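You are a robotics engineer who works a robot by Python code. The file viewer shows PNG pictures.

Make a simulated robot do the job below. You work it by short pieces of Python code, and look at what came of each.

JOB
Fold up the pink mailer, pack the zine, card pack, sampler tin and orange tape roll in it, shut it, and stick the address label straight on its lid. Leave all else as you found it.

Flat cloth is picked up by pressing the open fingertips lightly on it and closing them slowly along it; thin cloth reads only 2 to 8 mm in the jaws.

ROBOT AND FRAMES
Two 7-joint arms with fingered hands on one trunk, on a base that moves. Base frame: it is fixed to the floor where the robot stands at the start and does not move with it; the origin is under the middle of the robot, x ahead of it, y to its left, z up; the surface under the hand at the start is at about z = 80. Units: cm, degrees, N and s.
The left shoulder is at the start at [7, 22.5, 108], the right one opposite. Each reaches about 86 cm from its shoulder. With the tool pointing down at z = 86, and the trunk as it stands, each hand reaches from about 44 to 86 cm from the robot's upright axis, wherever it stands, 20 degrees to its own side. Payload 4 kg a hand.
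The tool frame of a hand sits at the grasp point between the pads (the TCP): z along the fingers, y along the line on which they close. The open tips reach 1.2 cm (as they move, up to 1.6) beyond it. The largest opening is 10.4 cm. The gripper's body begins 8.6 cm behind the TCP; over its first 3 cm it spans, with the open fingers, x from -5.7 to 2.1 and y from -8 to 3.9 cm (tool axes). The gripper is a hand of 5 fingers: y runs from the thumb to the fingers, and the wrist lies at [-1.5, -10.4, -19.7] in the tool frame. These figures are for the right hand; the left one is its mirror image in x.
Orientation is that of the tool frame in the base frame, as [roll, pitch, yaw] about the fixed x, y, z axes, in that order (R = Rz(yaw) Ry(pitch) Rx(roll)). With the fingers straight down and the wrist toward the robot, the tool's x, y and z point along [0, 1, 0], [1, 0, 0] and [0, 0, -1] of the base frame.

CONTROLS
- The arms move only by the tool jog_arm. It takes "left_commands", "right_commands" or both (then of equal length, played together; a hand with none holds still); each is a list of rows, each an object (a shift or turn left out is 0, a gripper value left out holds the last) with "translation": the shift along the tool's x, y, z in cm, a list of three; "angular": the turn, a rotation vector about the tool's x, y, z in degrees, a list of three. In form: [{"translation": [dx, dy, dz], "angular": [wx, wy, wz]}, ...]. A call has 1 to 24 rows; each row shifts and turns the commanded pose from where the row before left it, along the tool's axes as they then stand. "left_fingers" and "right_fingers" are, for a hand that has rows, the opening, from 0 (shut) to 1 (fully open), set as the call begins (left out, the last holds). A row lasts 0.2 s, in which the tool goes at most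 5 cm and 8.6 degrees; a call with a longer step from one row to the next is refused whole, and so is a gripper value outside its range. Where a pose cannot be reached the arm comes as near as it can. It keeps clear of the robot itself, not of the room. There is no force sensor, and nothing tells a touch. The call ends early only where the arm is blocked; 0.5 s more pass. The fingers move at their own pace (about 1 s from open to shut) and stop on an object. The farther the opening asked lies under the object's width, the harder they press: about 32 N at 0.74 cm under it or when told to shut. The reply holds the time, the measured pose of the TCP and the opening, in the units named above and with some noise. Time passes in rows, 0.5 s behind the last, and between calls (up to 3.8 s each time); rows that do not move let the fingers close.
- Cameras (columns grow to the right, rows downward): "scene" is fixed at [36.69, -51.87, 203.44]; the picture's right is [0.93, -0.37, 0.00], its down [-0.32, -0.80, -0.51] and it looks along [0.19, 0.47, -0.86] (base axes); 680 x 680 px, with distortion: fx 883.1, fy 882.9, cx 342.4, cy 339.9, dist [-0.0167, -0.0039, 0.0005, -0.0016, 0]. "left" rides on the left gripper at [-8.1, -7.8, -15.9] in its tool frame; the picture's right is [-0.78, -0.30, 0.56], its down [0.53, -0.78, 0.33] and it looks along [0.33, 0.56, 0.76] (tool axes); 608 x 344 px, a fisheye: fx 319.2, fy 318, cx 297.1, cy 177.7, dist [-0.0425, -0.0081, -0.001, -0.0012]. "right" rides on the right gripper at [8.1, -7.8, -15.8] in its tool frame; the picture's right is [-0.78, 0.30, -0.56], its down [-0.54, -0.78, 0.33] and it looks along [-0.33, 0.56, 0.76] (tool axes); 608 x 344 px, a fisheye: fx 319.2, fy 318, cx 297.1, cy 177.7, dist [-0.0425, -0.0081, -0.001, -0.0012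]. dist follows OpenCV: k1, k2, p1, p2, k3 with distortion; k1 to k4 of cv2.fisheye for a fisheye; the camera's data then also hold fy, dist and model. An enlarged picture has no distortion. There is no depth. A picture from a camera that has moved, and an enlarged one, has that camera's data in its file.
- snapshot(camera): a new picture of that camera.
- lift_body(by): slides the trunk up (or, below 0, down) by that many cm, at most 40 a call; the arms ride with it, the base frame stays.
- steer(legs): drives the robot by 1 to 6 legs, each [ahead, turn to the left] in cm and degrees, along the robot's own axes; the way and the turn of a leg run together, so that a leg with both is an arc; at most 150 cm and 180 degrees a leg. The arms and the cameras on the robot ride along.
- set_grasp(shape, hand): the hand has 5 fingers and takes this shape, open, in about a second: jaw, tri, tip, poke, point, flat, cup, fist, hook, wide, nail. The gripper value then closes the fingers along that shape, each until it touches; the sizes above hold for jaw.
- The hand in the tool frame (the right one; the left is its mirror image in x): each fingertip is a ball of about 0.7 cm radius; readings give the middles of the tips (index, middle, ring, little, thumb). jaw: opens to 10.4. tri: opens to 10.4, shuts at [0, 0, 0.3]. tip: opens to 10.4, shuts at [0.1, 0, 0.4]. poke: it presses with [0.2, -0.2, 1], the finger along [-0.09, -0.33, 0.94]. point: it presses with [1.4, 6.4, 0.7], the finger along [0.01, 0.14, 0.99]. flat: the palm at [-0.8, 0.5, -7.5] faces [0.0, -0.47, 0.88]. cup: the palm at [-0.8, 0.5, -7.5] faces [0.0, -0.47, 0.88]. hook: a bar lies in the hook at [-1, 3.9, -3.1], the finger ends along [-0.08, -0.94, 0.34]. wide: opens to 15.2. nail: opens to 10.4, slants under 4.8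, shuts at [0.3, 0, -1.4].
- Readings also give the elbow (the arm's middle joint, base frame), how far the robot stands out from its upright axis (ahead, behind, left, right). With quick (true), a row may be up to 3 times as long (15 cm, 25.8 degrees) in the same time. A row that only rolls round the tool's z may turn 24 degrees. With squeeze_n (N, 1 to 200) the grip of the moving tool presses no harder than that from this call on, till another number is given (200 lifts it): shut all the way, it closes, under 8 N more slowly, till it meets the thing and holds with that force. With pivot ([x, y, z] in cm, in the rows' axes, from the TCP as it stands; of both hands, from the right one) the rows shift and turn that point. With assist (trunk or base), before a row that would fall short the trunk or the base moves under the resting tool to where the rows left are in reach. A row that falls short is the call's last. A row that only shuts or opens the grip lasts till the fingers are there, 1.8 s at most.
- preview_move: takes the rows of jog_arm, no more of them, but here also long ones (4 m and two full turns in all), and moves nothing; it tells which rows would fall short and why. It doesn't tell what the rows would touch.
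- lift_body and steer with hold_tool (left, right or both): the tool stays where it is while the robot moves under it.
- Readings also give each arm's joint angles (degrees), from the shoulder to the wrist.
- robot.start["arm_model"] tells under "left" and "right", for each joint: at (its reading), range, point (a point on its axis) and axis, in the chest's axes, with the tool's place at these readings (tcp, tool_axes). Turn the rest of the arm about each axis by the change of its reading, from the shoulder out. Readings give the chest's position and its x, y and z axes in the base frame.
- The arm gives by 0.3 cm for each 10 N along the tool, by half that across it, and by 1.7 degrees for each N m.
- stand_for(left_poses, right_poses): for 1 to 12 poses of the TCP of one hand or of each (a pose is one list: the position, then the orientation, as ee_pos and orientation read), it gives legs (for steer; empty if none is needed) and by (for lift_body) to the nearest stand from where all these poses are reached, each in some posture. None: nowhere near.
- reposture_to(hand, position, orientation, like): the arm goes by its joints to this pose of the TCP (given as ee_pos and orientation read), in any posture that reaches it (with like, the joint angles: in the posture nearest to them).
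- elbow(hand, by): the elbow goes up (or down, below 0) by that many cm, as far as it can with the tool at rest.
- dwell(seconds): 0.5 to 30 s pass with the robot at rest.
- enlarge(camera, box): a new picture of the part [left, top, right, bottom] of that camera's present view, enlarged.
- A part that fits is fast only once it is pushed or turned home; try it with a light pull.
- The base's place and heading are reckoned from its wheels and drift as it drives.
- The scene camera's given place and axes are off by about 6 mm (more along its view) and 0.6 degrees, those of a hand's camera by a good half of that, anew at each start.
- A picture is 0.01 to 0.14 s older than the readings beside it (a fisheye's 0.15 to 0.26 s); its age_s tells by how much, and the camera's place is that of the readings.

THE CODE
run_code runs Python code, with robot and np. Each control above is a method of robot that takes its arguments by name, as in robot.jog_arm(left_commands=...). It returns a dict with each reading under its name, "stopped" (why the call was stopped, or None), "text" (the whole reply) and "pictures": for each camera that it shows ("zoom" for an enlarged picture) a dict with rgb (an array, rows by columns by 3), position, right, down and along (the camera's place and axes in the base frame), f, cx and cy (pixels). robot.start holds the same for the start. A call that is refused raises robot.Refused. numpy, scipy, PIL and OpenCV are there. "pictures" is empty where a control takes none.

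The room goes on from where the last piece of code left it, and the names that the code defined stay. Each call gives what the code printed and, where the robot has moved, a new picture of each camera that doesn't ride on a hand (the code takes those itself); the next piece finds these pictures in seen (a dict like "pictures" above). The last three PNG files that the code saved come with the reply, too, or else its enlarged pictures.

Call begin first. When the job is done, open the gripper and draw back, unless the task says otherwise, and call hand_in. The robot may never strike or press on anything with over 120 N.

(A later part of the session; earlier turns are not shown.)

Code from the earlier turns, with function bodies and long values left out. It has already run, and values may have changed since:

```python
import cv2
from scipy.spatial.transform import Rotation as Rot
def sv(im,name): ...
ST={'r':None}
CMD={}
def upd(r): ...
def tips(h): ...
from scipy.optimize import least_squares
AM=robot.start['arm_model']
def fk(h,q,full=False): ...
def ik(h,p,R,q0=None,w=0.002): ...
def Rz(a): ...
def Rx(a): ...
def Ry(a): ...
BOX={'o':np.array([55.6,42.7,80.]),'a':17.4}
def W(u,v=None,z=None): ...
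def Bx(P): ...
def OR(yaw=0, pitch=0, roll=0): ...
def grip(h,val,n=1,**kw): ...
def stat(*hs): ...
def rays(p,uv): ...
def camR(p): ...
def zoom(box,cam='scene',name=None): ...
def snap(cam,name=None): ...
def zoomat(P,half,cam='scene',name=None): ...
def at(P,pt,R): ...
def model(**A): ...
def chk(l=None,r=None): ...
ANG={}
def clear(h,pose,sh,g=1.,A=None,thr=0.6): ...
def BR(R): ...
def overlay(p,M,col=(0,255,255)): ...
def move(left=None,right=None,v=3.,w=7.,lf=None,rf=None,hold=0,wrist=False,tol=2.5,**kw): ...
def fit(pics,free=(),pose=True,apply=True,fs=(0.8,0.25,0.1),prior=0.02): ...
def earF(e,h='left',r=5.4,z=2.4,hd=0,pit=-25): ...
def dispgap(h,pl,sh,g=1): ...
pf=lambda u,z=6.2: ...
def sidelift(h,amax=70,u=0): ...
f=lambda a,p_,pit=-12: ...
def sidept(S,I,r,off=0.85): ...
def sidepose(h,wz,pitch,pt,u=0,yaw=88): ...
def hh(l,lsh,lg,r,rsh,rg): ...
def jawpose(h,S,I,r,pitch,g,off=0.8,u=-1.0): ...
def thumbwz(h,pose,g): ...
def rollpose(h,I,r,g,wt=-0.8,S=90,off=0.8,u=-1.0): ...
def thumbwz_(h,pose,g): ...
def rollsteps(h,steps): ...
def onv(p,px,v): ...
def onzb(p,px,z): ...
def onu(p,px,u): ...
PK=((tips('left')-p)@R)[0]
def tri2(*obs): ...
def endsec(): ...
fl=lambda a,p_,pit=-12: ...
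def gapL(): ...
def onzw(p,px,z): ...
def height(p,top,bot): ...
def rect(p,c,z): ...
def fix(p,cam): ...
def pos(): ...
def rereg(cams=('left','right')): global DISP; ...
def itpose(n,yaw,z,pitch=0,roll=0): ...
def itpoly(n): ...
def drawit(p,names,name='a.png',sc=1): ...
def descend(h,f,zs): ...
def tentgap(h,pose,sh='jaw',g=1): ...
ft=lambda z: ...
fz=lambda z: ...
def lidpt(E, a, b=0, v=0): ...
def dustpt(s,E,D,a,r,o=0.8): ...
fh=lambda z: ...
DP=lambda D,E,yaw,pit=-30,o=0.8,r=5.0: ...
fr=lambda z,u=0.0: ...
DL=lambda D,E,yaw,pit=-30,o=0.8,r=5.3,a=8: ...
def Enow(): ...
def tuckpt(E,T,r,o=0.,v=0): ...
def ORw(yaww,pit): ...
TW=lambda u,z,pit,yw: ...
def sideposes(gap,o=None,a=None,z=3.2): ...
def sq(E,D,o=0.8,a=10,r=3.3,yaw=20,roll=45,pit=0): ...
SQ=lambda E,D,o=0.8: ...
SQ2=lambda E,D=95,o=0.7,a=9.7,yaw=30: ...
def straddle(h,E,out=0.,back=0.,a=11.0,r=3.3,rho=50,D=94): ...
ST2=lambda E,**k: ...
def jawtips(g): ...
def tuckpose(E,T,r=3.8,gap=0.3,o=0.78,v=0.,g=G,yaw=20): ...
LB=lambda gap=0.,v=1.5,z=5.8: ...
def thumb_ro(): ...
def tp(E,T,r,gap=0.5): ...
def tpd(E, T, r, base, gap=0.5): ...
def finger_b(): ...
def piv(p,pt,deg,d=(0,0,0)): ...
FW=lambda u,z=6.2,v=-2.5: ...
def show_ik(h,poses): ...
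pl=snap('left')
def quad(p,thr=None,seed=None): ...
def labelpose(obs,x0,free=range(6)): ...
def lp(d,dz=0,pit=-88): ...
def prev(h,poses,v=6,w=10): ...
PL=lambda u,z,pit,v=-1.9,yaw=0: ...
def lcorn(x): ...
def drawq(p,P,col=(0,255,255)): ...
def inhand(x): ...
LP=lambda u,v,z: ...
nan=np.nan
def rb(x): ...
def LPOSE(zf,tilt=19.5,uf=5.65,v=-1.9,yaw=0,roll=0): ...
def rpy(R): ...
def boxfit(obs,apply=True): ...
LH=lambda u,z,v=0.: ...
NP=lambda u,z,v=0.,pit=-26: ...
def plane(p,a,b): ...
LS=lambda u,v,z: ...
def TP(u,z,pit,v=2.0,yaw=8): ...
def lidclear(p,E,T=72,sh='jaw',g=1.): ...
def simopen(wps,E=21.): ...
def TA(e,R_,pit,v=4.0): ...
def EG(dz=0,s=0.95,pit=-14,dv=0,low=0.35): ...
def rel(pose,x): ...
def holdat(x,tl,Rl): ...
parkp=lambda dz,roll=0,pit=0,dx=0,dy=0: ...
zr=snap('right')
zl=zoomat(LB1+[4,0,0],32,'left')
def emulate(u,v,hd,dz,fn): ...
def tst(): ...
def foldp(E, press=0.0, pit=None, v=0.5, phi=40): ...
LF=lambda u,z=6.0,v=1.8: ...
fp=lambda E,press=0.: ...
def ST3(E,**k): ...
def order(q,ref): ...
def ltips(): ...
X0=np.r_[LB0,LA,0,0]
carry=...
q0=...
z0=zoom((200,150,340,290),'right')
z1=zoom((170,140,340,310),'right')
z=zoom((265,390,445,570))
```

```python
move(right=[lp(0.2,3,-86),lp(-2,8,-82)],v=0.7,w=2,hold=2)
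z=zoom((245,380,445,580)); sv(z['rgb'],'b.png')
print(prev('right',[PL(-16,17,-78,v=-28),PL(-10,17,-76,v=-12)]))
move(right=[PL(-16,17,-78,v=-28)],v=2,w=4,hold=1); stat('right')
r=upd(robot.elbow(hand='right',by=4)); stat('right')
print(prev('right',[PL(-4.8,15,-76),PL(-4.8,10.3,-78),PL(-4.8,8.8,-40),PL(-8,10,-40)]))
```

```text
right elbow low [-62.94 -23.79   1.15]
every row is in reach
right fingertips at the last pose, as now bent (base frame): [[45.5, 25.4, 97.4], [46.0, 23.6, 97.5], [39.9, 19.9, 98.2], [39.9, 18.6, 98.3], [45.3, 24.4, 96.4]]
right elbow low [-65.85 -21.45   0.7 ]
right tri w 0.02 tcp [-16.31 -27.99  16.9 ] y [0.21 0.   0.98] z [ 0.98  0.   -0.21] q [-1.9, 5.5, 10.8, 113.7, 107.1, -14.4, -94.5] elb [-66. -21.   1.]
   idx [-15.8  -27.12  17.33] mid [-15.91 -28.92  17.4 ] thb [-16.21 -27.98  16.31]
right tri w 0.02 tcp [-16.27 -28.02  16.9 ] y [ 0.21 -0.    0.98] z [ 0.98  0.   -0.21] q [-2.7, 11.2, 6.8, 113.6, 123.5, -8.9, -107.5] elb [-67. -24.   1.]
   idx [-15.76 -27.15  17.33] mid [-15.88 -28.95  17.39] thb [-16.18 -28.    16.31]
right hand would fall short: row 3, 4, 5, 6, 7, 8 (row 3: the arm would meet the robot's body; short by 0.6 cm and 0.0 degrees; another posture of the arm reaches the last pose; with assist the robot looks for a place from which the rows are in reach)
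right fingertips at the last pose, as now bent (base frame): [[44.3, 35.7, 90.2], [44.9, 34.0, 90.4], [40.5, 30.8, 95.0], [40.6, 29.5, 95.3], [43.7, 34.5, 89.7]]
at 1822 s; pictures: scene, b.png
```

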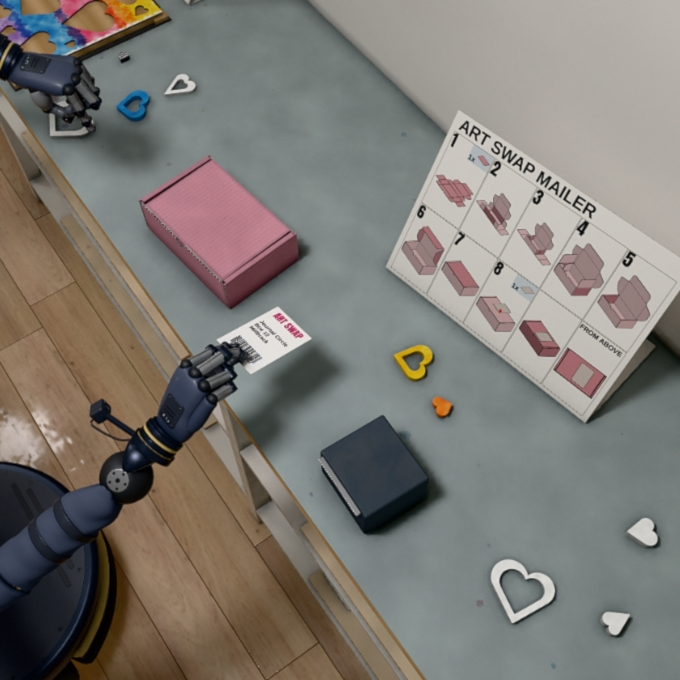

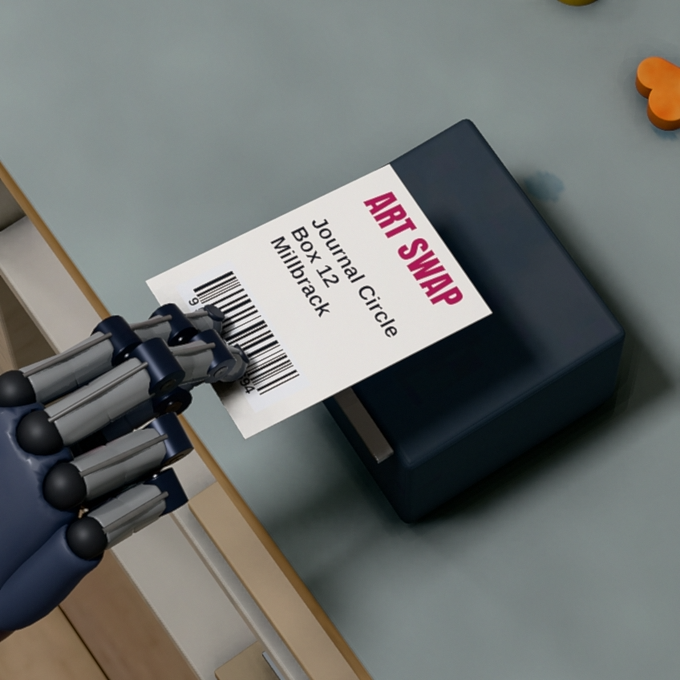

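```python
end=[PL(-4.8,15,-76),PL(-4.8,10.3,-78),PL(-4.8,8.8,-40),PL(-8,10,-40)]
for nm,w_ in {'a':[PL(-8,17,-78,v=-28)],'b':[PL(-10,17,-74,v=-30)],'c':[PL(-10,14,-85,v=-28),PL(-6,14,-85,v=-10)],'d':[PL(-10,20,-60,v=-28),PL(-6,20,-60,v=-10)],'e':[PL(-4,15,-80,v=-28),PL(-4,15,-80,v=-12)]}.items():
    print(nm,prev('right',w_+end).split('\n')[0][:260])
def swivel(h,pose,q0,n=8,step=3):
    q=np.array(q0,float); rg=np.array(AM[h]['range']); out=[]
    q,e=ik(h,*pose,q); z0=fk(h,q,True)[2][3]
    for k in range(n):
        tgt=fk(h,q,True)[2][3]+Rz(BOX['a'])@np.array([0,-step*(1 if h=='right' else -1),step*0.7])
        def f(x):
            pp,RR,pts=fk(h,x,True); return np.r_[pp-pose[0],Rot.from_matrix(pose[1].T@RR).as_rotvec()*30,0.02*(pts[3]-tgt),0.0002*(x-q)]
        q=least_squares(f,q).x; print(np.round(q),np.round(Bx(fk(h,q,True)[2][3]),1))
swivel('right',CMD['right'],ST['r']['right_joint angles']); print(); swivel('right',end[1],[19,-1,-36,80,62,34,-59]); print(); swivel('right',end[2],[37,10,-51,95,157,58,-124])
```

```text
a right hand would fall short: row 5, 6, 7, 8, 9, 10 (row 5: the arm would meet the robot's body; short by 1.6 cm and 0.0 degrees; another posture of the arm reaches the last pose; with assist the robot looks for a place from which the rows are in reach)
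b every row is in reach
c right hand would fall short: row 6, 7, 8, 9, 10, 11, 12, 13, 14 (row 6: the arm would meet the robot's body; short by 3.5 cm and 0.0 degrees; another posture of the arm reaches the last pose; with assist the robot looks for a place from which the rows are in r
d every row is in reach
e right hand would fall short: row 6, 7, 8, 9, 10, 11, 12, 13 (row 6: the arm would meet the robot's body; short by 3.2 cm and 0.0 degrees; another posture of the arm reaches the last pose; with assist the robot looks for a place from which the rows are in reach
[  -3.   17.    3.  114.  170.   -5. -151.] [-67.5 -27.4   2. ]
[  -3.   23.   -2.  114.  230.   -8. -207.] [-67.9 -30.7   3.2]
[  -3.   30.   -7.  114.  252.  -14. -225.] [-67.9 -33.9   4.8]
[  -1.   36.  -12.  114.  261.  -21. -231.] [-67.6 -37.    6.7]
[   1.   43.  -18.  114.  267.  -28. -232.] [-67.1 -39.8   8.9]
[   4.   48.  -25.  114.  271.  -34. -233.] [-66.2 -42.1  11.2]
[   9.   53.  -33.  114.  274.  -41. -232.] [-65.1 -44.1  13.6]
[  14.   58.  -41.  114.  277.  -46. -231.] [-63.9 -45.6  15.9]

[ 23.   4. -43.  80.  72.  39. -64.] [-52.7 -20.3   3.7]
[ 27.   8. -50.  80.  81.  44. -66.] [-51.  -22.6   4.8]
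[ 31.  11. -58.  80.  88.  50. -67.] [-49.3 -24.5   6.2]
[ 36.  13. -65.  80.  94.  56. -66.] [-47.6 -26.    7.8]
[ 41.  15. -73.  80.  99.  61. -66.] [-46.  -27.1   9.4]
[ 45.  16. -79.  80. 104.  65. -65.] [-44.6 -27.8  11. ]
[ 49.  16. -85.  80. 108.  69. -63.] [-43.3 -28.3  12.6]
[ 53.  17. -91.  80. 112.  73. -62.] [-42.1 -28.5  14.1]

[  42.   14.  -57.   95.  159.   60. -117.] [-44.9 -26.8  10.3]
[  47.   16.  -64.   95.  161.   62. -111.] [-43.5 -28.4  12.4]
[  52.   18.  -71.   95.  163.   64. -105.] [-42.2 -29.6  14.6]
[  57.   20.  -77.   95.  165.   65. -100.] [-41.  -30.4  16.8]
[ 62.  20. -83.  95. 167.  66. -95.] [-40.  -30.9  18.9]
[ 66.  21. -88.  95. 169.  67. -90.] [-39.1 -31.2  20.9]
[ 70.  21. -93.  95. 171.  68. -86.] [-38.4 -31.3  22.6]
[ 73.  20. -97.  95. 172.  68. -83.] [-37.8 -31.2  24.3]
at 1822 s; pictures: scene
```

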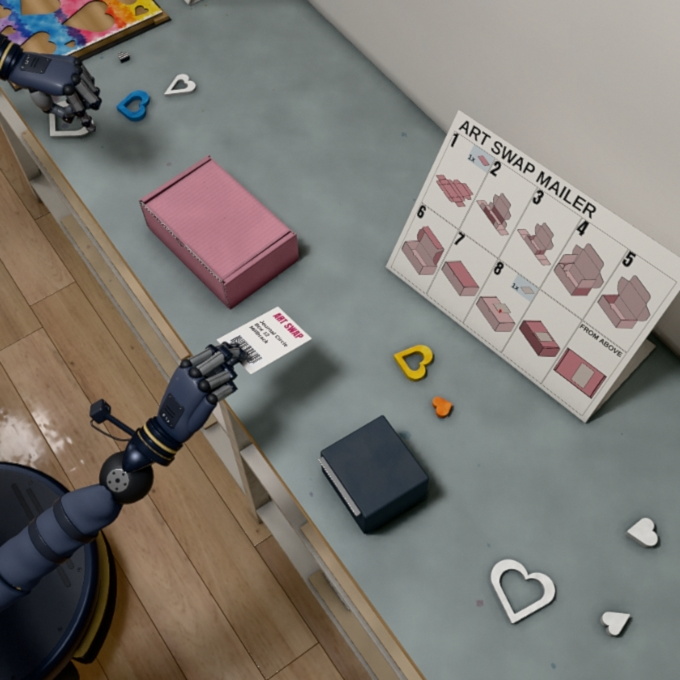

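```python
move(right=[PL(-10,20,-60,v=-28)],v=2,w=4); stat('right')
r=upd(robot.elbow(hand='right',by=4)); stat('right')
w_=[PL(-6,20,-60,v=-10),PL(-4.8,15,-76)]
print(prev('right',w_+end[1:]).split('\n')[0])
move(right=w_,v=2,w=4,hold=2); stat('right')
zs=zoom((135,143,305,313)); sv(zs['rgb'],'a.png')
```

```text
right elbow low [-59.21 -43.84  14.72]
right tri w 0.02 tcp [-10.2  -27.97  20.2 ] y [0.5  0.   0.86] z [ 0.86  0.   -0.5 ] q [24.1, 50.8, -29.5, 114.5, 158.0, 31.5, -106.5] elb [-59. -44.  15.]
   idx [ -9.58 -27.1   20.45] mid [ -9.67 -28.9   20.55] thb [-10.29 -27.97  19.61]
right tri w 0.02 tcp [-10.22 -27.97  20.23] y [0.5  0.   0.86] z [ 0.86  0.   -0.5 ] q [33.0, 58.0, -43.2, 114.5, 150.2, 35.5, -90.8] elb [-58. -46.  19.]
   idx [ -9.6  -27.1   20.48] mid [ -9.71 -28.91  20.52] thb [-10.31 -27.96  19.64]
every row is in reach
right elbow low [-47.26 -26.93   8.54]
right tri w 0.05 tcp [-4.95 -1.83 14.93] y [ 0.25 -0.    0.97] z [ 0.97  0.   -0.25] q [37.1, 14.2, -62.0, 88.6, 104.1, 52.4, -78.5] elb [-47. -27.   9.]
   idx [-4.43 -0.96 15.34] mid [-4.55 -2.77 15.34] thb [-4.88 -1.82 14.33]
at 1827 s; pictures: scene, a.png
```

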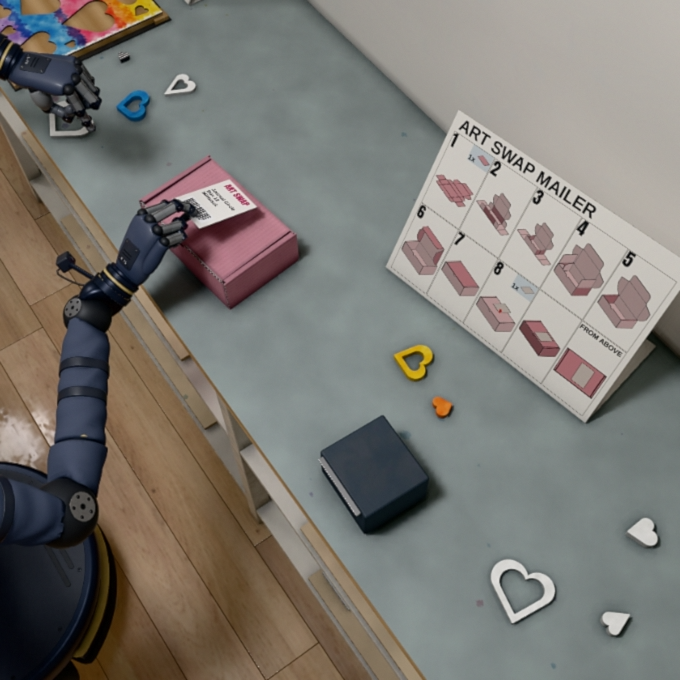

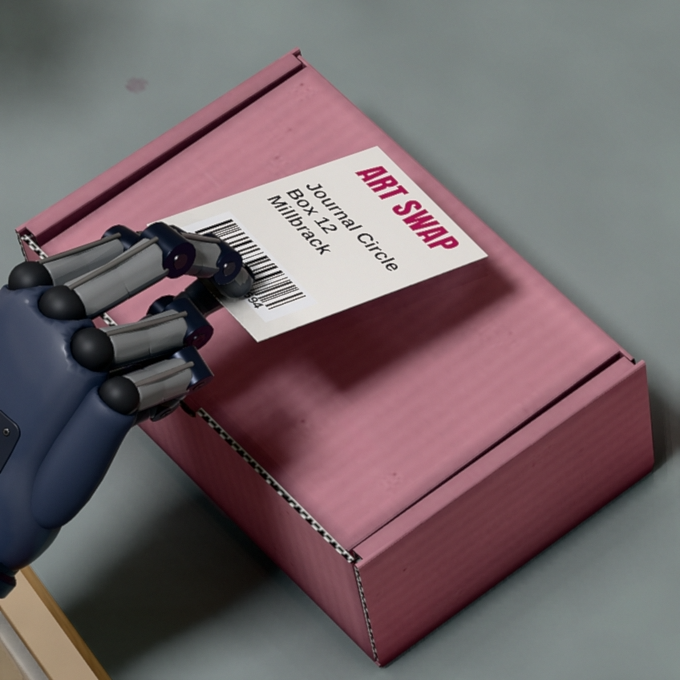

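```python
LV2=(W(3,11,12),OR(-88,-52))
print(clear('left',LV2,'poke',0,thr=2.5),prev('left',[(W(-2,17,17),OR(-75,-42)),LV2]).split('\n')[0]); chk(LV2,None)
move(left=[(W(-2,17,17),OR(-75,-42)),LV2],v=2,w=6,hold=2); stat('left')
pl=snap('left'); print(np.round(Bx(pl['position']),1)); sv(cv2.resize(overlay(pl,model(**ANG)),None,fx=2,fy=2),'b.png')
zl=zoomat(W(-2,-1.9,11),100,'left'); sv(zl['rgb'],'a.png')
zr=zoom((130,120,350,340),'right'); sv(zr['rgb'],'c.png')
```

```text
{} left hand would fall short: row 5 (row 5: the arm is stretched; short by 2.4 cm and 4.0 degrees; no clear posture reaches the last pose from here; it does with the base 10.0 cm ahead and 0.0 to the left; it does with the tool turned by [24.0, -5.0, 17.0] degrees about the base axes; with assist the robot looks for a place from which the rows are in reach)
gap 19.5 (11, 7) | L [ 72  15 -48   7 -40  87  77] 2.5 low 11.6 | R [ 37  14 -62  89 104  52 -79] 0.0 low 3.4
Traceback (most recent call last):
  File "code382", line 3, in <module>
    move(left=[(W(-2,17,17),OR(-75,-42)),LV2],v=2,w=6,hold=2); stat('left')
    ~~~~^^^^^^^^^^^^^^^^^^^^^^^^^^^^^^^^^^^^^^^^^^^^^^^^^^^^^
  File "code56", line 20, in move
    if 'every row is in reach' not in pv['text']: raise RuntimeError(pv['text'])
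                                                  ^^^^^^^^^^^^^^^^^^^^^^^^^^^^^^
RuntimeError: left hand would fall short: row 9, 10 (row 9: the arm is stretched; short by 0.6 cm and 1.0 degrees; no clear posture reaches the last pose from here; it does with the base 10.0 cm ahead and 0.0 to the left; it does with the tool turned by [24.0, -5.0, 17.0] degrees about the base axes; with assist the robot looks for a place from which the rows are in reach)
left fingertips at the last pose, as now bent (base frame): [[50.3, 49.9, 91.8], [50.0, 54.2, 94.6], [51.2, 55.5, 94.9], [52.1, 56.5, 95.2], [48.8, 53.2, 94.3]]
at 1827 s; pictures: scene
```

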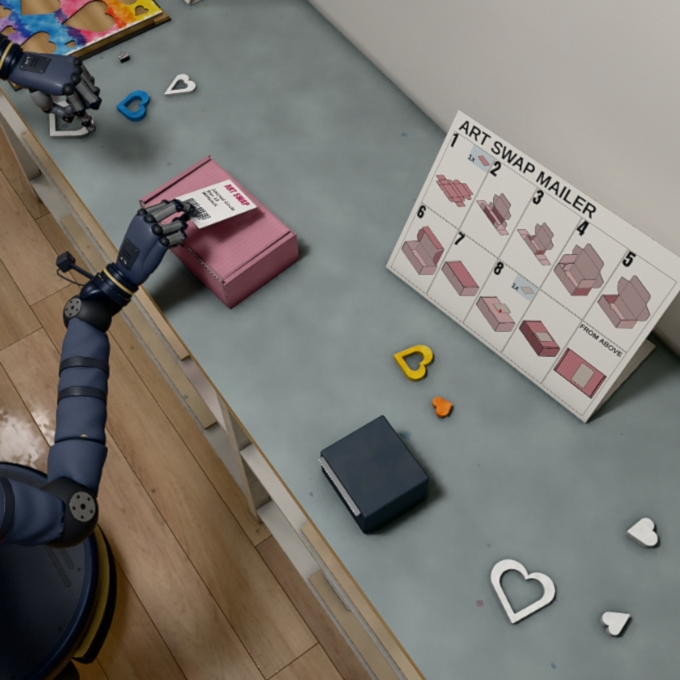

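```python
for u,yaw in ((0,-82),(-1,-88),(1,-75)):
    p=(W(u,12,12),OR(yaw,-50)); q,e=ik('left',*p); cam=Bx(p[0]+p[1]@np.array([-8.1,-7.8,-15.9])); print(u,yaw,np.round(q),round(e,2),np.round(cam,1))
TH0=np.array([0,-0.8-5.2*0.15,0.28])
def TPose(u,z,pit,g=0.15,v=-1.9,yaw=0): return at((u,v,z),np.array([0,-0.8-5.2*g,0.28]),OR(yaw,pit))
for pit in(-70,-55,-45,-35):
    for z in (9.4,8.8,8.3):
        p=TPose(-5.1,z,pit); print(pit,z,clear('right',p,'tri',0.15,thr=0.4),np.round(ik('right',*p)[0]))
Rp=TPose(-5.1,8.6,-50)
for yaw in(-70,-85,-100,-115):
    for pit in(-45,-30,-15,0):
        l=at((-6.5,1.0,8.4),PK,OR(yaw,pit)); q,e=ik('left',*l); c=clear('left',l,'poke',0,thr=0.6)
        print(yaw,pit,hh(l,'poke',0,Rp,'tri',0.15),np.round(q),round(e,1),c)
```

```text
0 -82 [ 61.  27. -46.  36. -40.  73.  86.] 0.0 [-10.4  27.9  16.2]
-1 -88 [ 65.  23. -48.  26. -40.  84.  83.] 0.01 [-9.7 28.9 16.2]
1 -75 [ 57.  30. -45.  46. -41.  62.  90.] 0.0 [-11.3  26.5  16.2]
-70 9.4 {'F:thb': 0.3} [ 36.  14. -62.  86. 108.  51. -80.]
-70 8.8 {'F:thb': -0.3, 'L:thb': 0.2, 'T:thb': 0.2} [ 36.  14. -62.  86. 107.  51. -79.]
-70 8.3 {'F:thb': -0.7, 'L:thb': -0.2, 'L:thbT': 0.2, 'T:thb': -0.2} [ 35.  14. -63.  85. 106.  51. -78.]
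-55 9.4 {} [  41.   16.  -63.   93.  138.   55. -100.]
-55 8.8 {'F:thb': 0.4} [ 41.  15. -63.  92. 137.  54. -99.]
-55 8.3 {'F:thb': -0.1, 'L:thb': 0.2, 'L:thbT': 0.3, 'T:thb': 0.3} [ 40.  15. -63.  92. 136.  54. -98.]
-45 9.4 {} [  47.   16.  -64.   94.  155.   60. -109.]
-45 8.8 {} [  46.   16.  -64.   94.  155.   59. -108.]
-45 8.3 {'F:thb': 0.3, 'L:thb': 0.4, 'L:thbT': 0.3} [  46.   16.  -64.   93.  154.   59. -108.]
-35 9.4 {} [  34.    1.  -38.   93.  162.   59. -142.]
-35 8.8 {} [  35.    2.  -39.   93.  162.   59. -140.]
-35 8.3 {'L:thbT': 0.3} [  35.    3.  -41.   92.  162.   58. -138.]
-70 -45 1.0 [ 47.  33. -51.  78. -56.  32. 108.] 0.0 {'F:idxT': 0.4, 'L:idxT': 0.5, 'T:idxT': 0.6}
-70 -30 0.4 [ 64.  36. -72.  80. -68.  30. 132.] 0.0 {'F:idxT': 0.4, 'L:idxT': 0.4, 'T:idxT': 0.6}
-70 -15 -0.6 [ 77.  32. -84.  77. -77.  38. 150.] 0.0 {'F:idxT': 0.4, 'L:idxT': 0.4, 'T:idxT': 0.5}
-70 0 -1.4 [ 84.  25. -90.  70. -81.  51. 157.] 0.0 {'F:idxT': 0.4, 'L:idxT': 0.4, 'T:idxT': 0.5}
-85 -45 1.0 [ 54.  26. -52.  60. -47.  55.  95.] 0.0 {'F:idxT': 0.4, 'L:idxT': 0.5, 'T:idxT': 0.6}
-85 -30 -0.2 [ 64.  29. -65.  64. -56.  52. 110.] 0.0 {'F:idxT': 0.4, 'L:idxT': 0.4, 'T:idxT': 0.6}
-85 -15 -1.4 [ 74.  27. -76.  64. -65.  54. 124.] 0.0 {'F:idxT': 0.4, 'L:idxT': 0.4, 'T:idxT': 0.5}
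-85 0 -1.4 [ 82.  21. -85.  60. -72.  61. 134.] 0.0 {'F:idxT': 0.3, 'L:idxT': 0.4, 'T:idxT': 0.5}
-100 -45 0.3 [ 64.  15. -53.  31. -44.  81.  83.] 0.0 {'F:idxT': 0.4, 'L:idxT': 0.5, 'T:idxT': 0.6}
-100 -30 -0.8 [ 68.  18. -63.  42. -51.  74.  94.] 0.0 {'F:idxT': 0.4, 'L:idxT': 0.4, 'T:idxT': 0.5}
-100 -15 -1.5 [ 75.  18. -72.  47. -60.  71. 105.] 0.0 {'F:idxT': 0.3, 'L:idxT': 0.4, 'T:idxT': 0.5}
-100 0 -1.6 [ 81.  15. -81.  48. -67.  72. 114.] 0.0 {'F:idxT': 0.3, 'L:idxT': 0.4, 'T:idxT': 0.5}
-115 -45 -0.4 [ 72.   4. -57.   7. -45. 100.  73.] 3.1 {'F:idxT': 0.4, 'L:idxT': 0.5, 'T:idxT': 0.6}
-115 -30 -1.1 [ 77.   2. -62.   7. -54.  97.  75.] 1.5 {'F:idxT': 0.3, 'L:idxT': 0.4, 'T:idxT': 0.5}
-115 -15 -1.4 [ 81.   0. -68.  10. -62.  93.  80.] 0.1 {'F:idxT': 0.3, 'L:idxT': 0.4, 'T:idxT': 0.5}
-115 0 -1.7 [ 82.   6. -78.  30. -66.  86.  94.] 0.0 {'F:idxT': 0.3, 'L:idxT': 0.4, 'T:idxT': 0.5}
at 1827 s; pictures: none, as the robot has not moved
```

```python
LV2=(W(0,11,11.5),OR(-82,-52))
print(clear('left',LV2,'poke',0,thr=2.5))
move(left=[(W(-3,17,17),OR(-72,-42)),LV2],v=2,w=6,hold=2); stat('left')
pl=snap('left'); print(np.round(Bx(pl['position']),1)); sv(cv2.resize(overlay(pl,model(**ANG)),None,fx=2,fy=2),'b.png')
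zl=zoomat(W(-2,-1.9,11),100,'left'); sv(zl['rgb'],'a.png')
zr=zoom((130,120,350,340),'right'); sv(zr['rgb'],'c.png')
```

```text
{}
left poke w 0.01 tcp [ 0.01 10.91 11.41] y [ 0.08 -0.61  0.78] z [ 0.11 -0.78 -0.62] q [62.3, 26.2, -52.8, 34.6, -32.1, 72.4, 82.2] elb [-32.  36.  21.]
   idx [-0.18 10.62 11.2 ] mid [ 0.39 14.93 14.08] thb [-1.08 14.28 13.71]
[-10.7  27.4  14.8]
at 1830 s; pictures: scene, b.png, a.png, c.png
```

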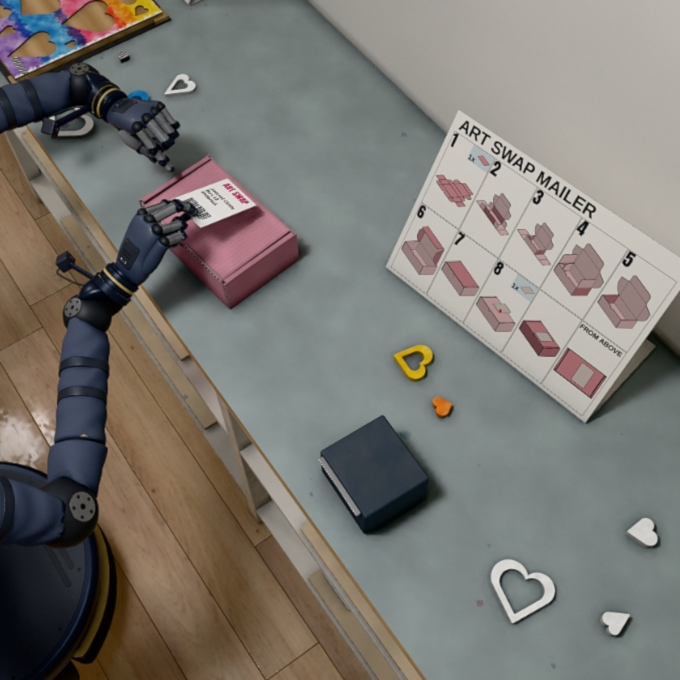

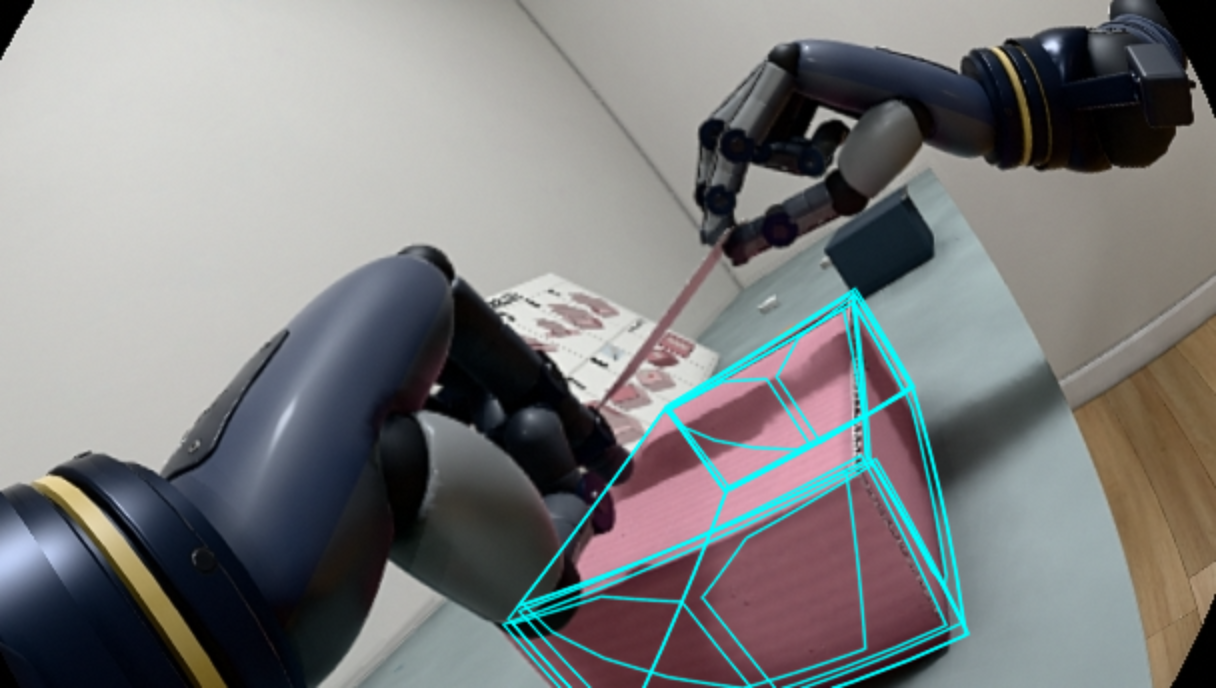

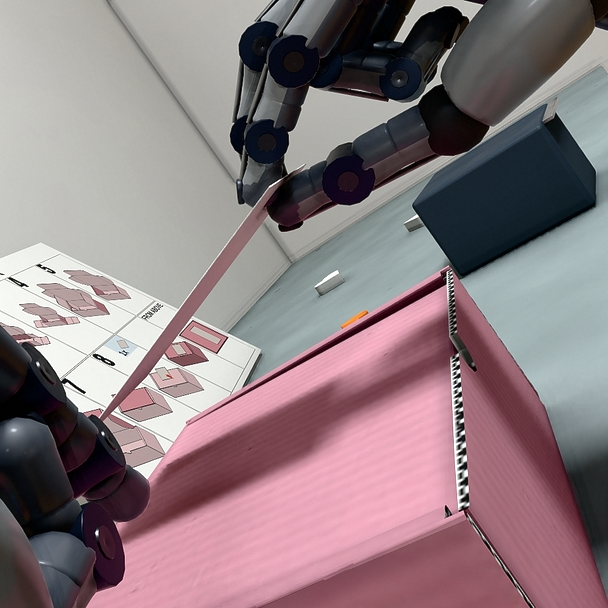

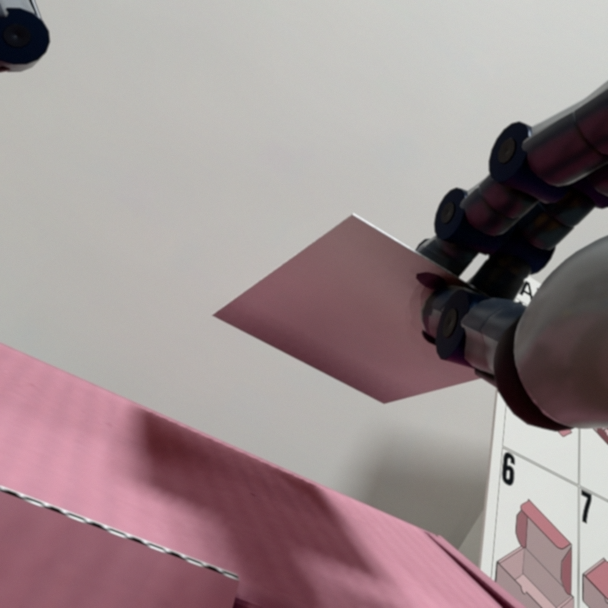

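```python
zs=zoom((135,143,305,313)); pr=snap('right')
o0,a0=BOX['o'].copy(),BOX['a']
for nm,pp in(('left',[pl]),('right',[pr]),('both',[pl,pr]),('scene',[zs])):
    print(nm,end=' '); fit(pp,(),apply=False,fs=(0.4,0.2,0.1))
print('front rim via left',onzb(zl,(467,510),7.55),onzb(zl,(448,268),7.55),onzb(zl,(188,424),7.6))
print('tri',tri2((zl,(467,510)),(zs,(22,236))),tri2((zl,(448,268)),(zs,(355,562))),tri2((zl,(188,424)),(zs,(645,362))))
print('notch',tri2((zl,(456,352)),(zr,(237,577))), onu(zr,(237,577),-7.45), onu(zl,(456,352),-7.45))
qs=np.array([(378,146),(487,256),(258,342),(nan,nan)],float)
qr=np.array([(214,316),(386,403),(nan,nan),(353,213)],float)
ql=np.array([(nan,nan),(nan,nan),(nan,nan),(303,165)],float)
x0=np.r_[W(-5.6,-1.9,15),18.4,19,0]
for nm,ob in(('all',[(zs,qs),(zr,qr),(zl,ql)]),('s+r',[(zs,qs),(zr,qr)]),('r+l',[(zr,qr),(zl,ql)]),('s',[(zs,qs)]),('r',[(zr,qr)])):
    x,e=labelpose(ob,x0); print(nm,np.round(x,2),round(e,2),np.round(Bx(lcorn(x)),2).tolist())
sv(zs['rgb'],'a.png')
```

```text
left fit d [ 0.23  0.05 -1.7 ] {} med 0.08
right fit d [-0.03  0.09  0.06] {} med 0.02
both fit d [ 0.23  0.07 -1.7 ] {} med 0.05
scene fit d [ 0.68 -0.37 -4.35] {} med 0.17
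front rim via left [-7.02 11.72  7.55] [ -7.1  -10.43   7.55] [ 6.87 -9.54  7.6 ]
tri (array([-7.14, 11.43,  7.35]), [0.2, 0.2]) (array([ -7.15, -11.31,   7.33]), [0.14, 0.14]) (array([  7.84, -11.57,   7.21]), [0.0, 0.0])
notch (array([-6.96,  0.7 ,  7.31]), [0.03, 0.03]) [-7.45  0.87  7.47] [-7.45  4.19  8.26]
all [45.84 35.23 94.9  17.84 17.34 -1.32] 0.38 [[4.61, 1.9, 11.39], [4.59, -5.7, 11.56], [-6.3, -5.59, 14.96], [-6.27, 2.01, 14.79]]
s+r [46.05 35.39 94.92 17.19 17.86 -0.2 ] 0.15 [[4.89, 1.85, 11.38], [4.74, -5.74, 11.41], [-6.11, -5.51, 14.91], [-5.95, 2.09, 14.88]]
r+l [45.46 35.22 94.79 17.94 17.44 -0.14] 0.12 [[4.27, 2.03, 11.33], [4.21, -5.57, 11.35], [-6.67, -5.48, 14.76], [-6.61, 2.12, 14.75]]
s [46.16 36.31 94.04 16.04 17.3   0.54] 0.0 [[5.41, 2.48, 10.65], [5.07, -5.12, 10.58], [-5.81, -4.66, 13.97], [-5.47, 2.93, 14.04]]
r [46.7  35.32 95.01 17.77 18.72 -0.03] 0.0 [[5.41, 1.7, 11.32], [5.32, -5.9, 11.32], [-5.48, -5.77, 14.98], [-5.39, 1.83, 14.98]]
at 1830 s; pictures: a.png
```

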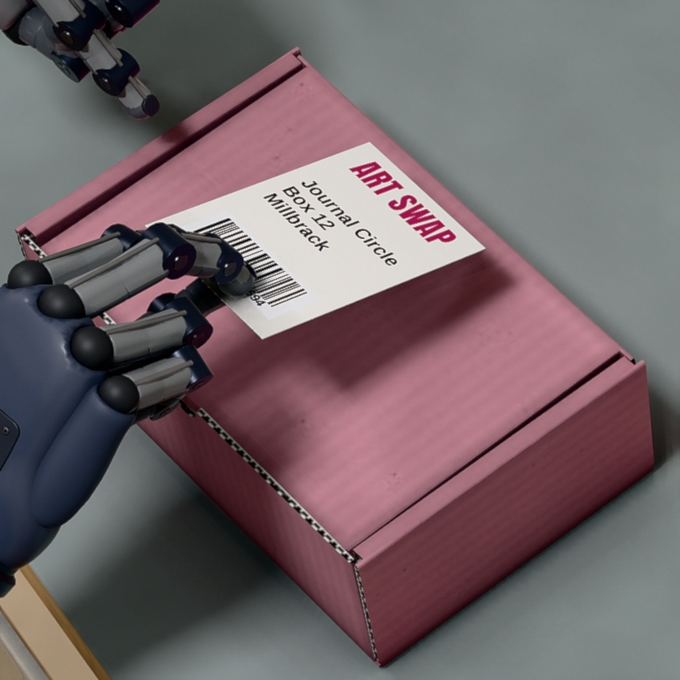

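```python
def rlab():
    z=zoom((130,120,350,340),'right'); return z
qs=np.array([(371,142),(485,248),(261,338),(nan,nan)],float)
for nm,ob in(('s+r',[(zs,qs),(zr,qr)]),('s',[(zs,qs)])):
    x,e=labelpose(ob,x0); print(nm,np.round(x,2),round(e,2),np.round(Bx(lcorn(x)),2).tolist())
print(np.round(np.array(ST['r']['right_fingertips'])[[0,1,4]],2).tolist())
upd(robot.dwell(seconds=1.0)); print(np.round(np.array(ST['r']['right_fingertips'])[[0,1,4]],2).tolist())
zs2=zoom((135,143,305,313)); zr2=rlab(); sv(zs2['rgb'],'a.png'); sv(zr2['rgb'],'b.png')
```

```text
s+r [46.06 35.38 94.99 18.11 17.82 -1.09] 0.23 [[4.83, 2.02, 11.4], [4.83, -5.58, 11.54], [-6.03, -5.52, 15.03], [-6.03, 2.08, 14.89]]
s [46.16 36.09 94.42 17.89 17.61  0.12] 0.0 [[5.2, 2.62, 10.94], [5.12, -4.97, 10.93], [-5.75, -4.87, 14.38], [-5.67, 2.73, 14.39]]
[[0.87, 0.53, 0.41], [-0.94, 0.5, 0.29], [0.02, -0.6, 0.3]]
[[0.87, 0.53, 0.41], [-0.94, 0.5, 0.29], [0.02, -0.6, 0.3]]
at 1831 s; pictures: scene, a.png, b.png
```

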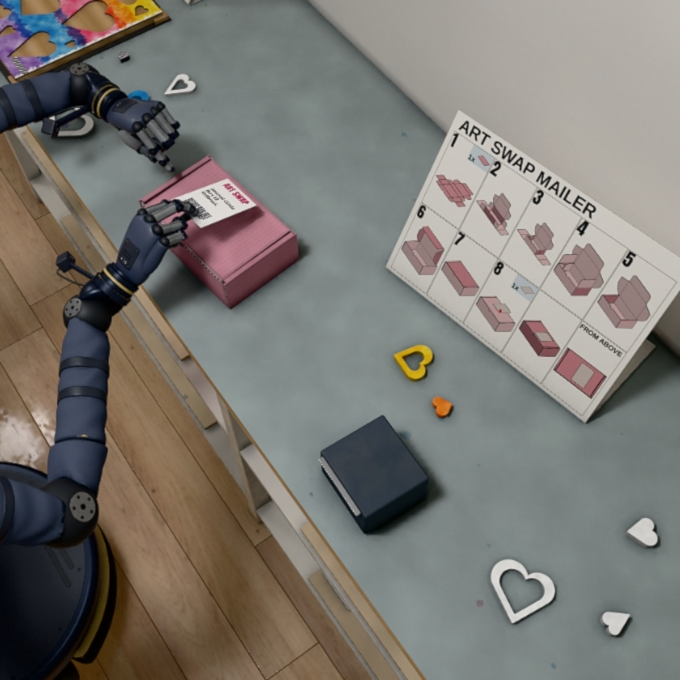

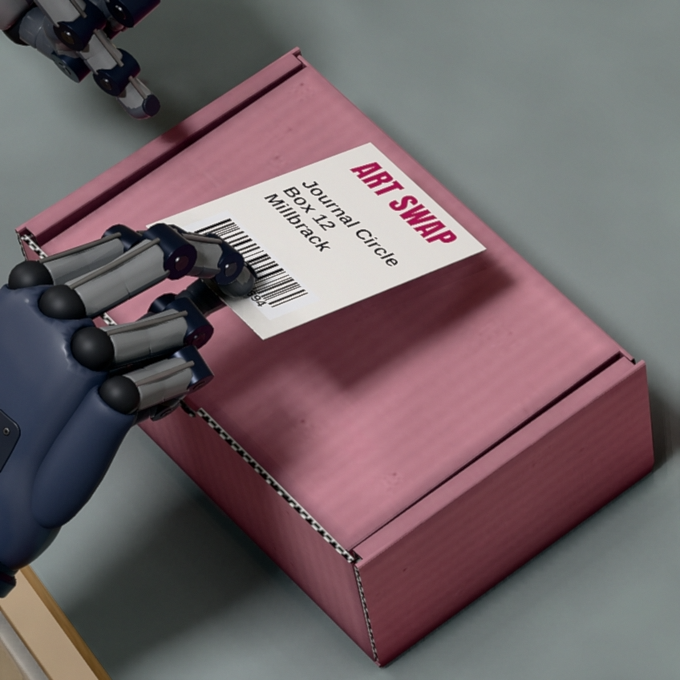

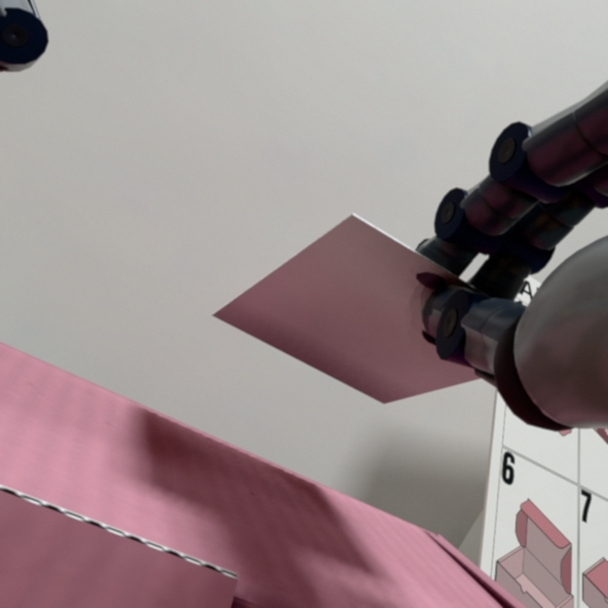

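```python
xl=np.r_[W(-6.03,-1.6,14.93),17.95,17.7,-0.3]
Rw=Rz(xl[3])@Ry(xl[4])@Rx(xl[5]); pc,Rc=CMD['right']; TL,RL=Rc.T@(xl[:3]-pc),Rc.T@Rw
print(np.round(TL,2)); 
for zf in(8.3,7.6): print(clear('right',LPOSE(zf,15,uf=5.7),'tri',0.0,thr=1.5))
move(right=[LPOSE(8.25,15,uf=5.7)],v=0.5,w=1.5,hold=3); stat('right')
zs=zoom((135,143,305,313)); zl=zoomat(W(-1,-1.9,9),75,'left'); sv(zs['rgb'],'a.png'); sv(zl['rgb'],'b.png'); zr=rlab(); sv(zr['rgb'],'c.png')
```

```text
[ 0.3  -0.4  -0.83]
{'F:thb': 0.8, 'L:thb': 1.2, 'T:thb': 1.2, 'table:wrist': 0.8}
{'F:thb': 0.1, 'L:thb': 0.5, 'T:thb': 0.5, 'table:wrist': 0.1}
right elbow low [-47.15 -25.99   7.87]
right tri w 0.0 tcp [-4.47 -2.16 11.22] y [ 0.2  -0.    0.98] z [ 0.98  0.01 -0.2 ] q [36.7, 13.1, -64.7, 79.5, 93.7, 54.5, -65.5] elb [-47. -26.   8.]
   idx [-3.97 -1.29 11.66] mid [-4.08 -3.1  11.65] thb [-4.3  -2.14 10.57]
at 1833 s; pictures: scene, a.png, b.png, c.png
```

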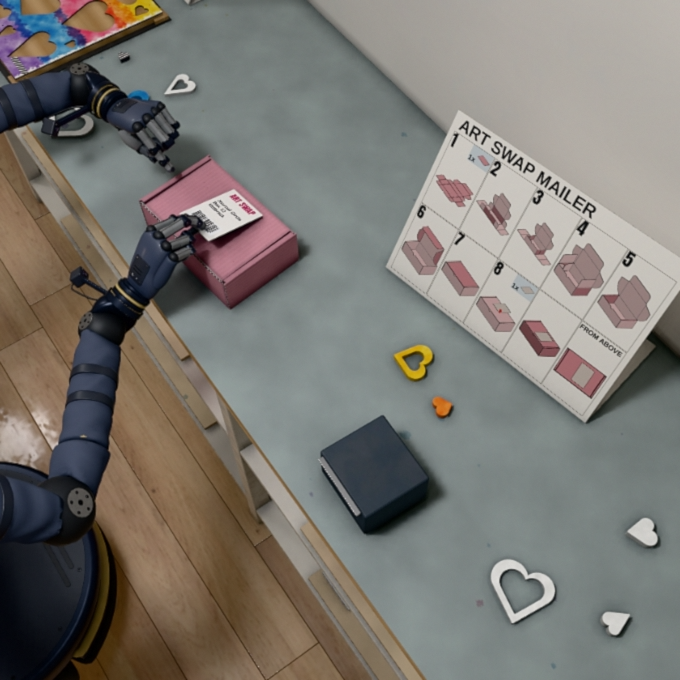

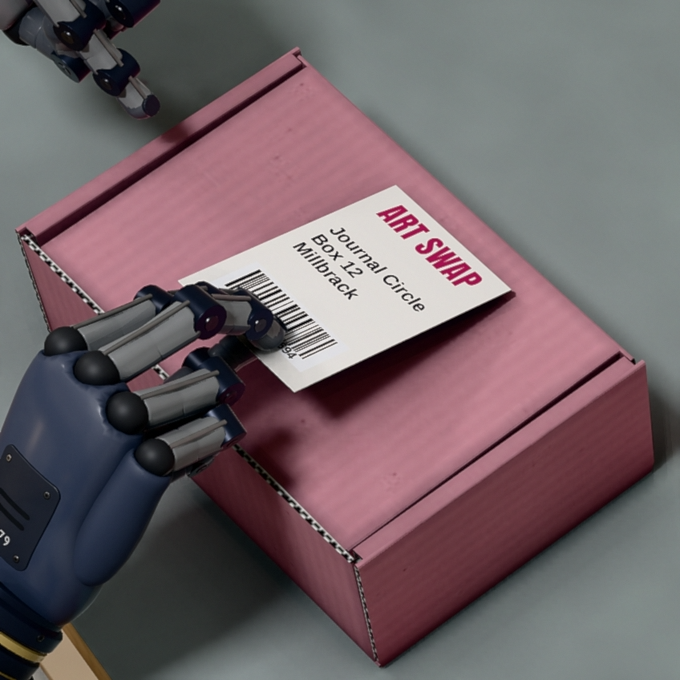

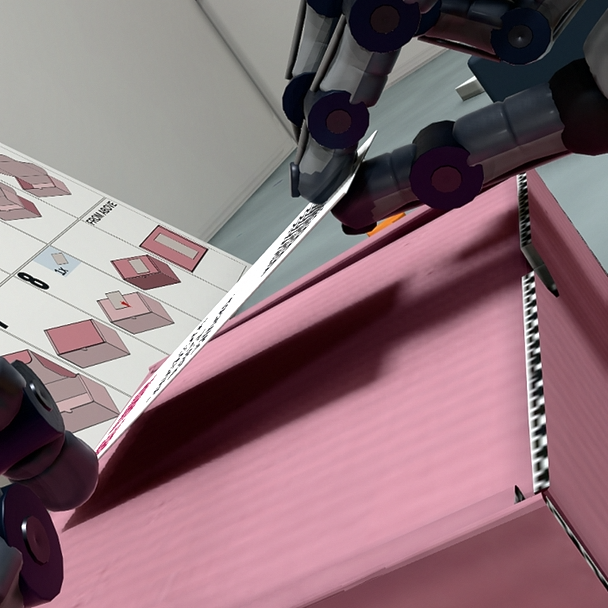

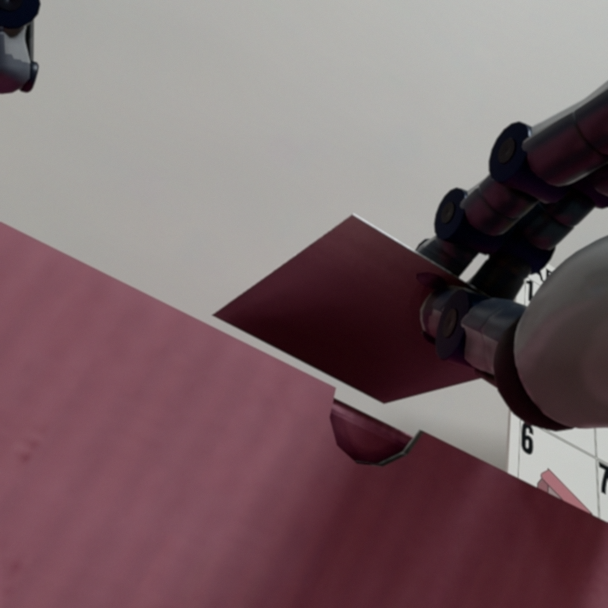

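```python
OS=np.array([51.46,39.28,80.03-0.52]); AS=18.43
BS=lambda P:(np.array(P)-OS)@Rz(AS)
def onS(p,px,z):
    d=(rays(p,np.array([px],float))@camR(p).T)[0]; o=np.array(p['position']); return np.round(BS(o+d*(OS[2]+z-o[2])/d[2]),2)
print('lid',onS(zs,(304,66),7.6),onS(zs,(622,350),7.6),onS(zs,(42,246),7.2),onS(zs,(352,551),7.3))
qs=np.array([(396,185),(513,292),(295,392),(179,281)],float)
x,e=labelpose([(zs,qs)],np.r_[W(-5.3,-1.9,11),18.4,15,0]); print(np.round(x,2),round(e,2),np.round(BS(lcorn(x)),2).tolist())
print([onS(zs,q,z_) for q,z_ in zip(qs,(8.2,8.2,11.15,11.15))])
print('left cam: near-left corner',onv(zl,(377,130),1.9),'far-left',onv(zl,(97,458),1.9),'thumb tip',onv(zl,(358,208),-2.1),'IP',onv(zl,(440,177),-1.3),'IPbot',onv(zl,(440,207),-1.3),'MCP',onv(zl,(585,108),-1.5),'rim',onv(zl,(527,275),1.15),onv(zl,(542,492),11.3))
```

```text
lid [ 7.14 10.68  7.6 ] [  7.27 -10.65   7.6 ] [-7.16 10.6   7.2 ] [ -7.21 -10.78   7.3 ]
[46.77 35.06 91.78 19.14 15.72  1.  ] 0.03 [[5.16, 1.41, 9.24], [5.22, -6.18, 9.11], [-5.76, -6.32, 12.2], [-5.82, 1.28, 12.33]]
[array([5.63, 2.23, 8.2 ]), array([ 5.61, -5.61,  8.2 ]), array([-5.38, -5.56, 11.15]), array([-5.4 ,  2.13, 11.15])]
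left cam: near-left corner [-6.21  1.9  11.88] far-left [4.13 1.9  8.64] thumb tip [-4.03 -2.1  10.01] IP [-6.23 -1.3   9.75] IPbot [-5.83 -1.3   9.13] MCP [-9.64 -1.5   9.36] rim [-6.93  1.15  7.35] [-6.89 11.3   7.38]
at 1833 s; pictures: none, as the robot has not moved
```

```python
imsl=[];imsr=[]
for zf in(7.85,7.55,7.25):
    move(right=[LPOSE(zf,15,uf=5.7,v=-2.0)],v=0.15,w=1,hold=2); print(zf,np.round(Bx(tips('right'))[4],2))
    imsl.append(zoomat(W(1,-1.9,8),62,'left')['rgb']); imsr.append(zoom((190,180,320,310),'right')['rgb'])
sv(np.hstack(imsl),'b.png'); sv(np.hstack(imsr),'c.png'); zs=zoom((135,143,305,313)); sv(zs['rgb'],'a.png')
```

```text
right elbow low [-47.15 -25.99   7.87]
7.85 [-4.2  -2.1  10.18]
right elbow low [-47.52 -25.8    7.99]
7.55 [-4.17 -2.19  9.86]
right elbow low [-47.41 -26.05   7.86]
7.25 [-4.16 -2.26  9.62]
at 1836 s; pictures: scene, b.png, c.png, a.png
```

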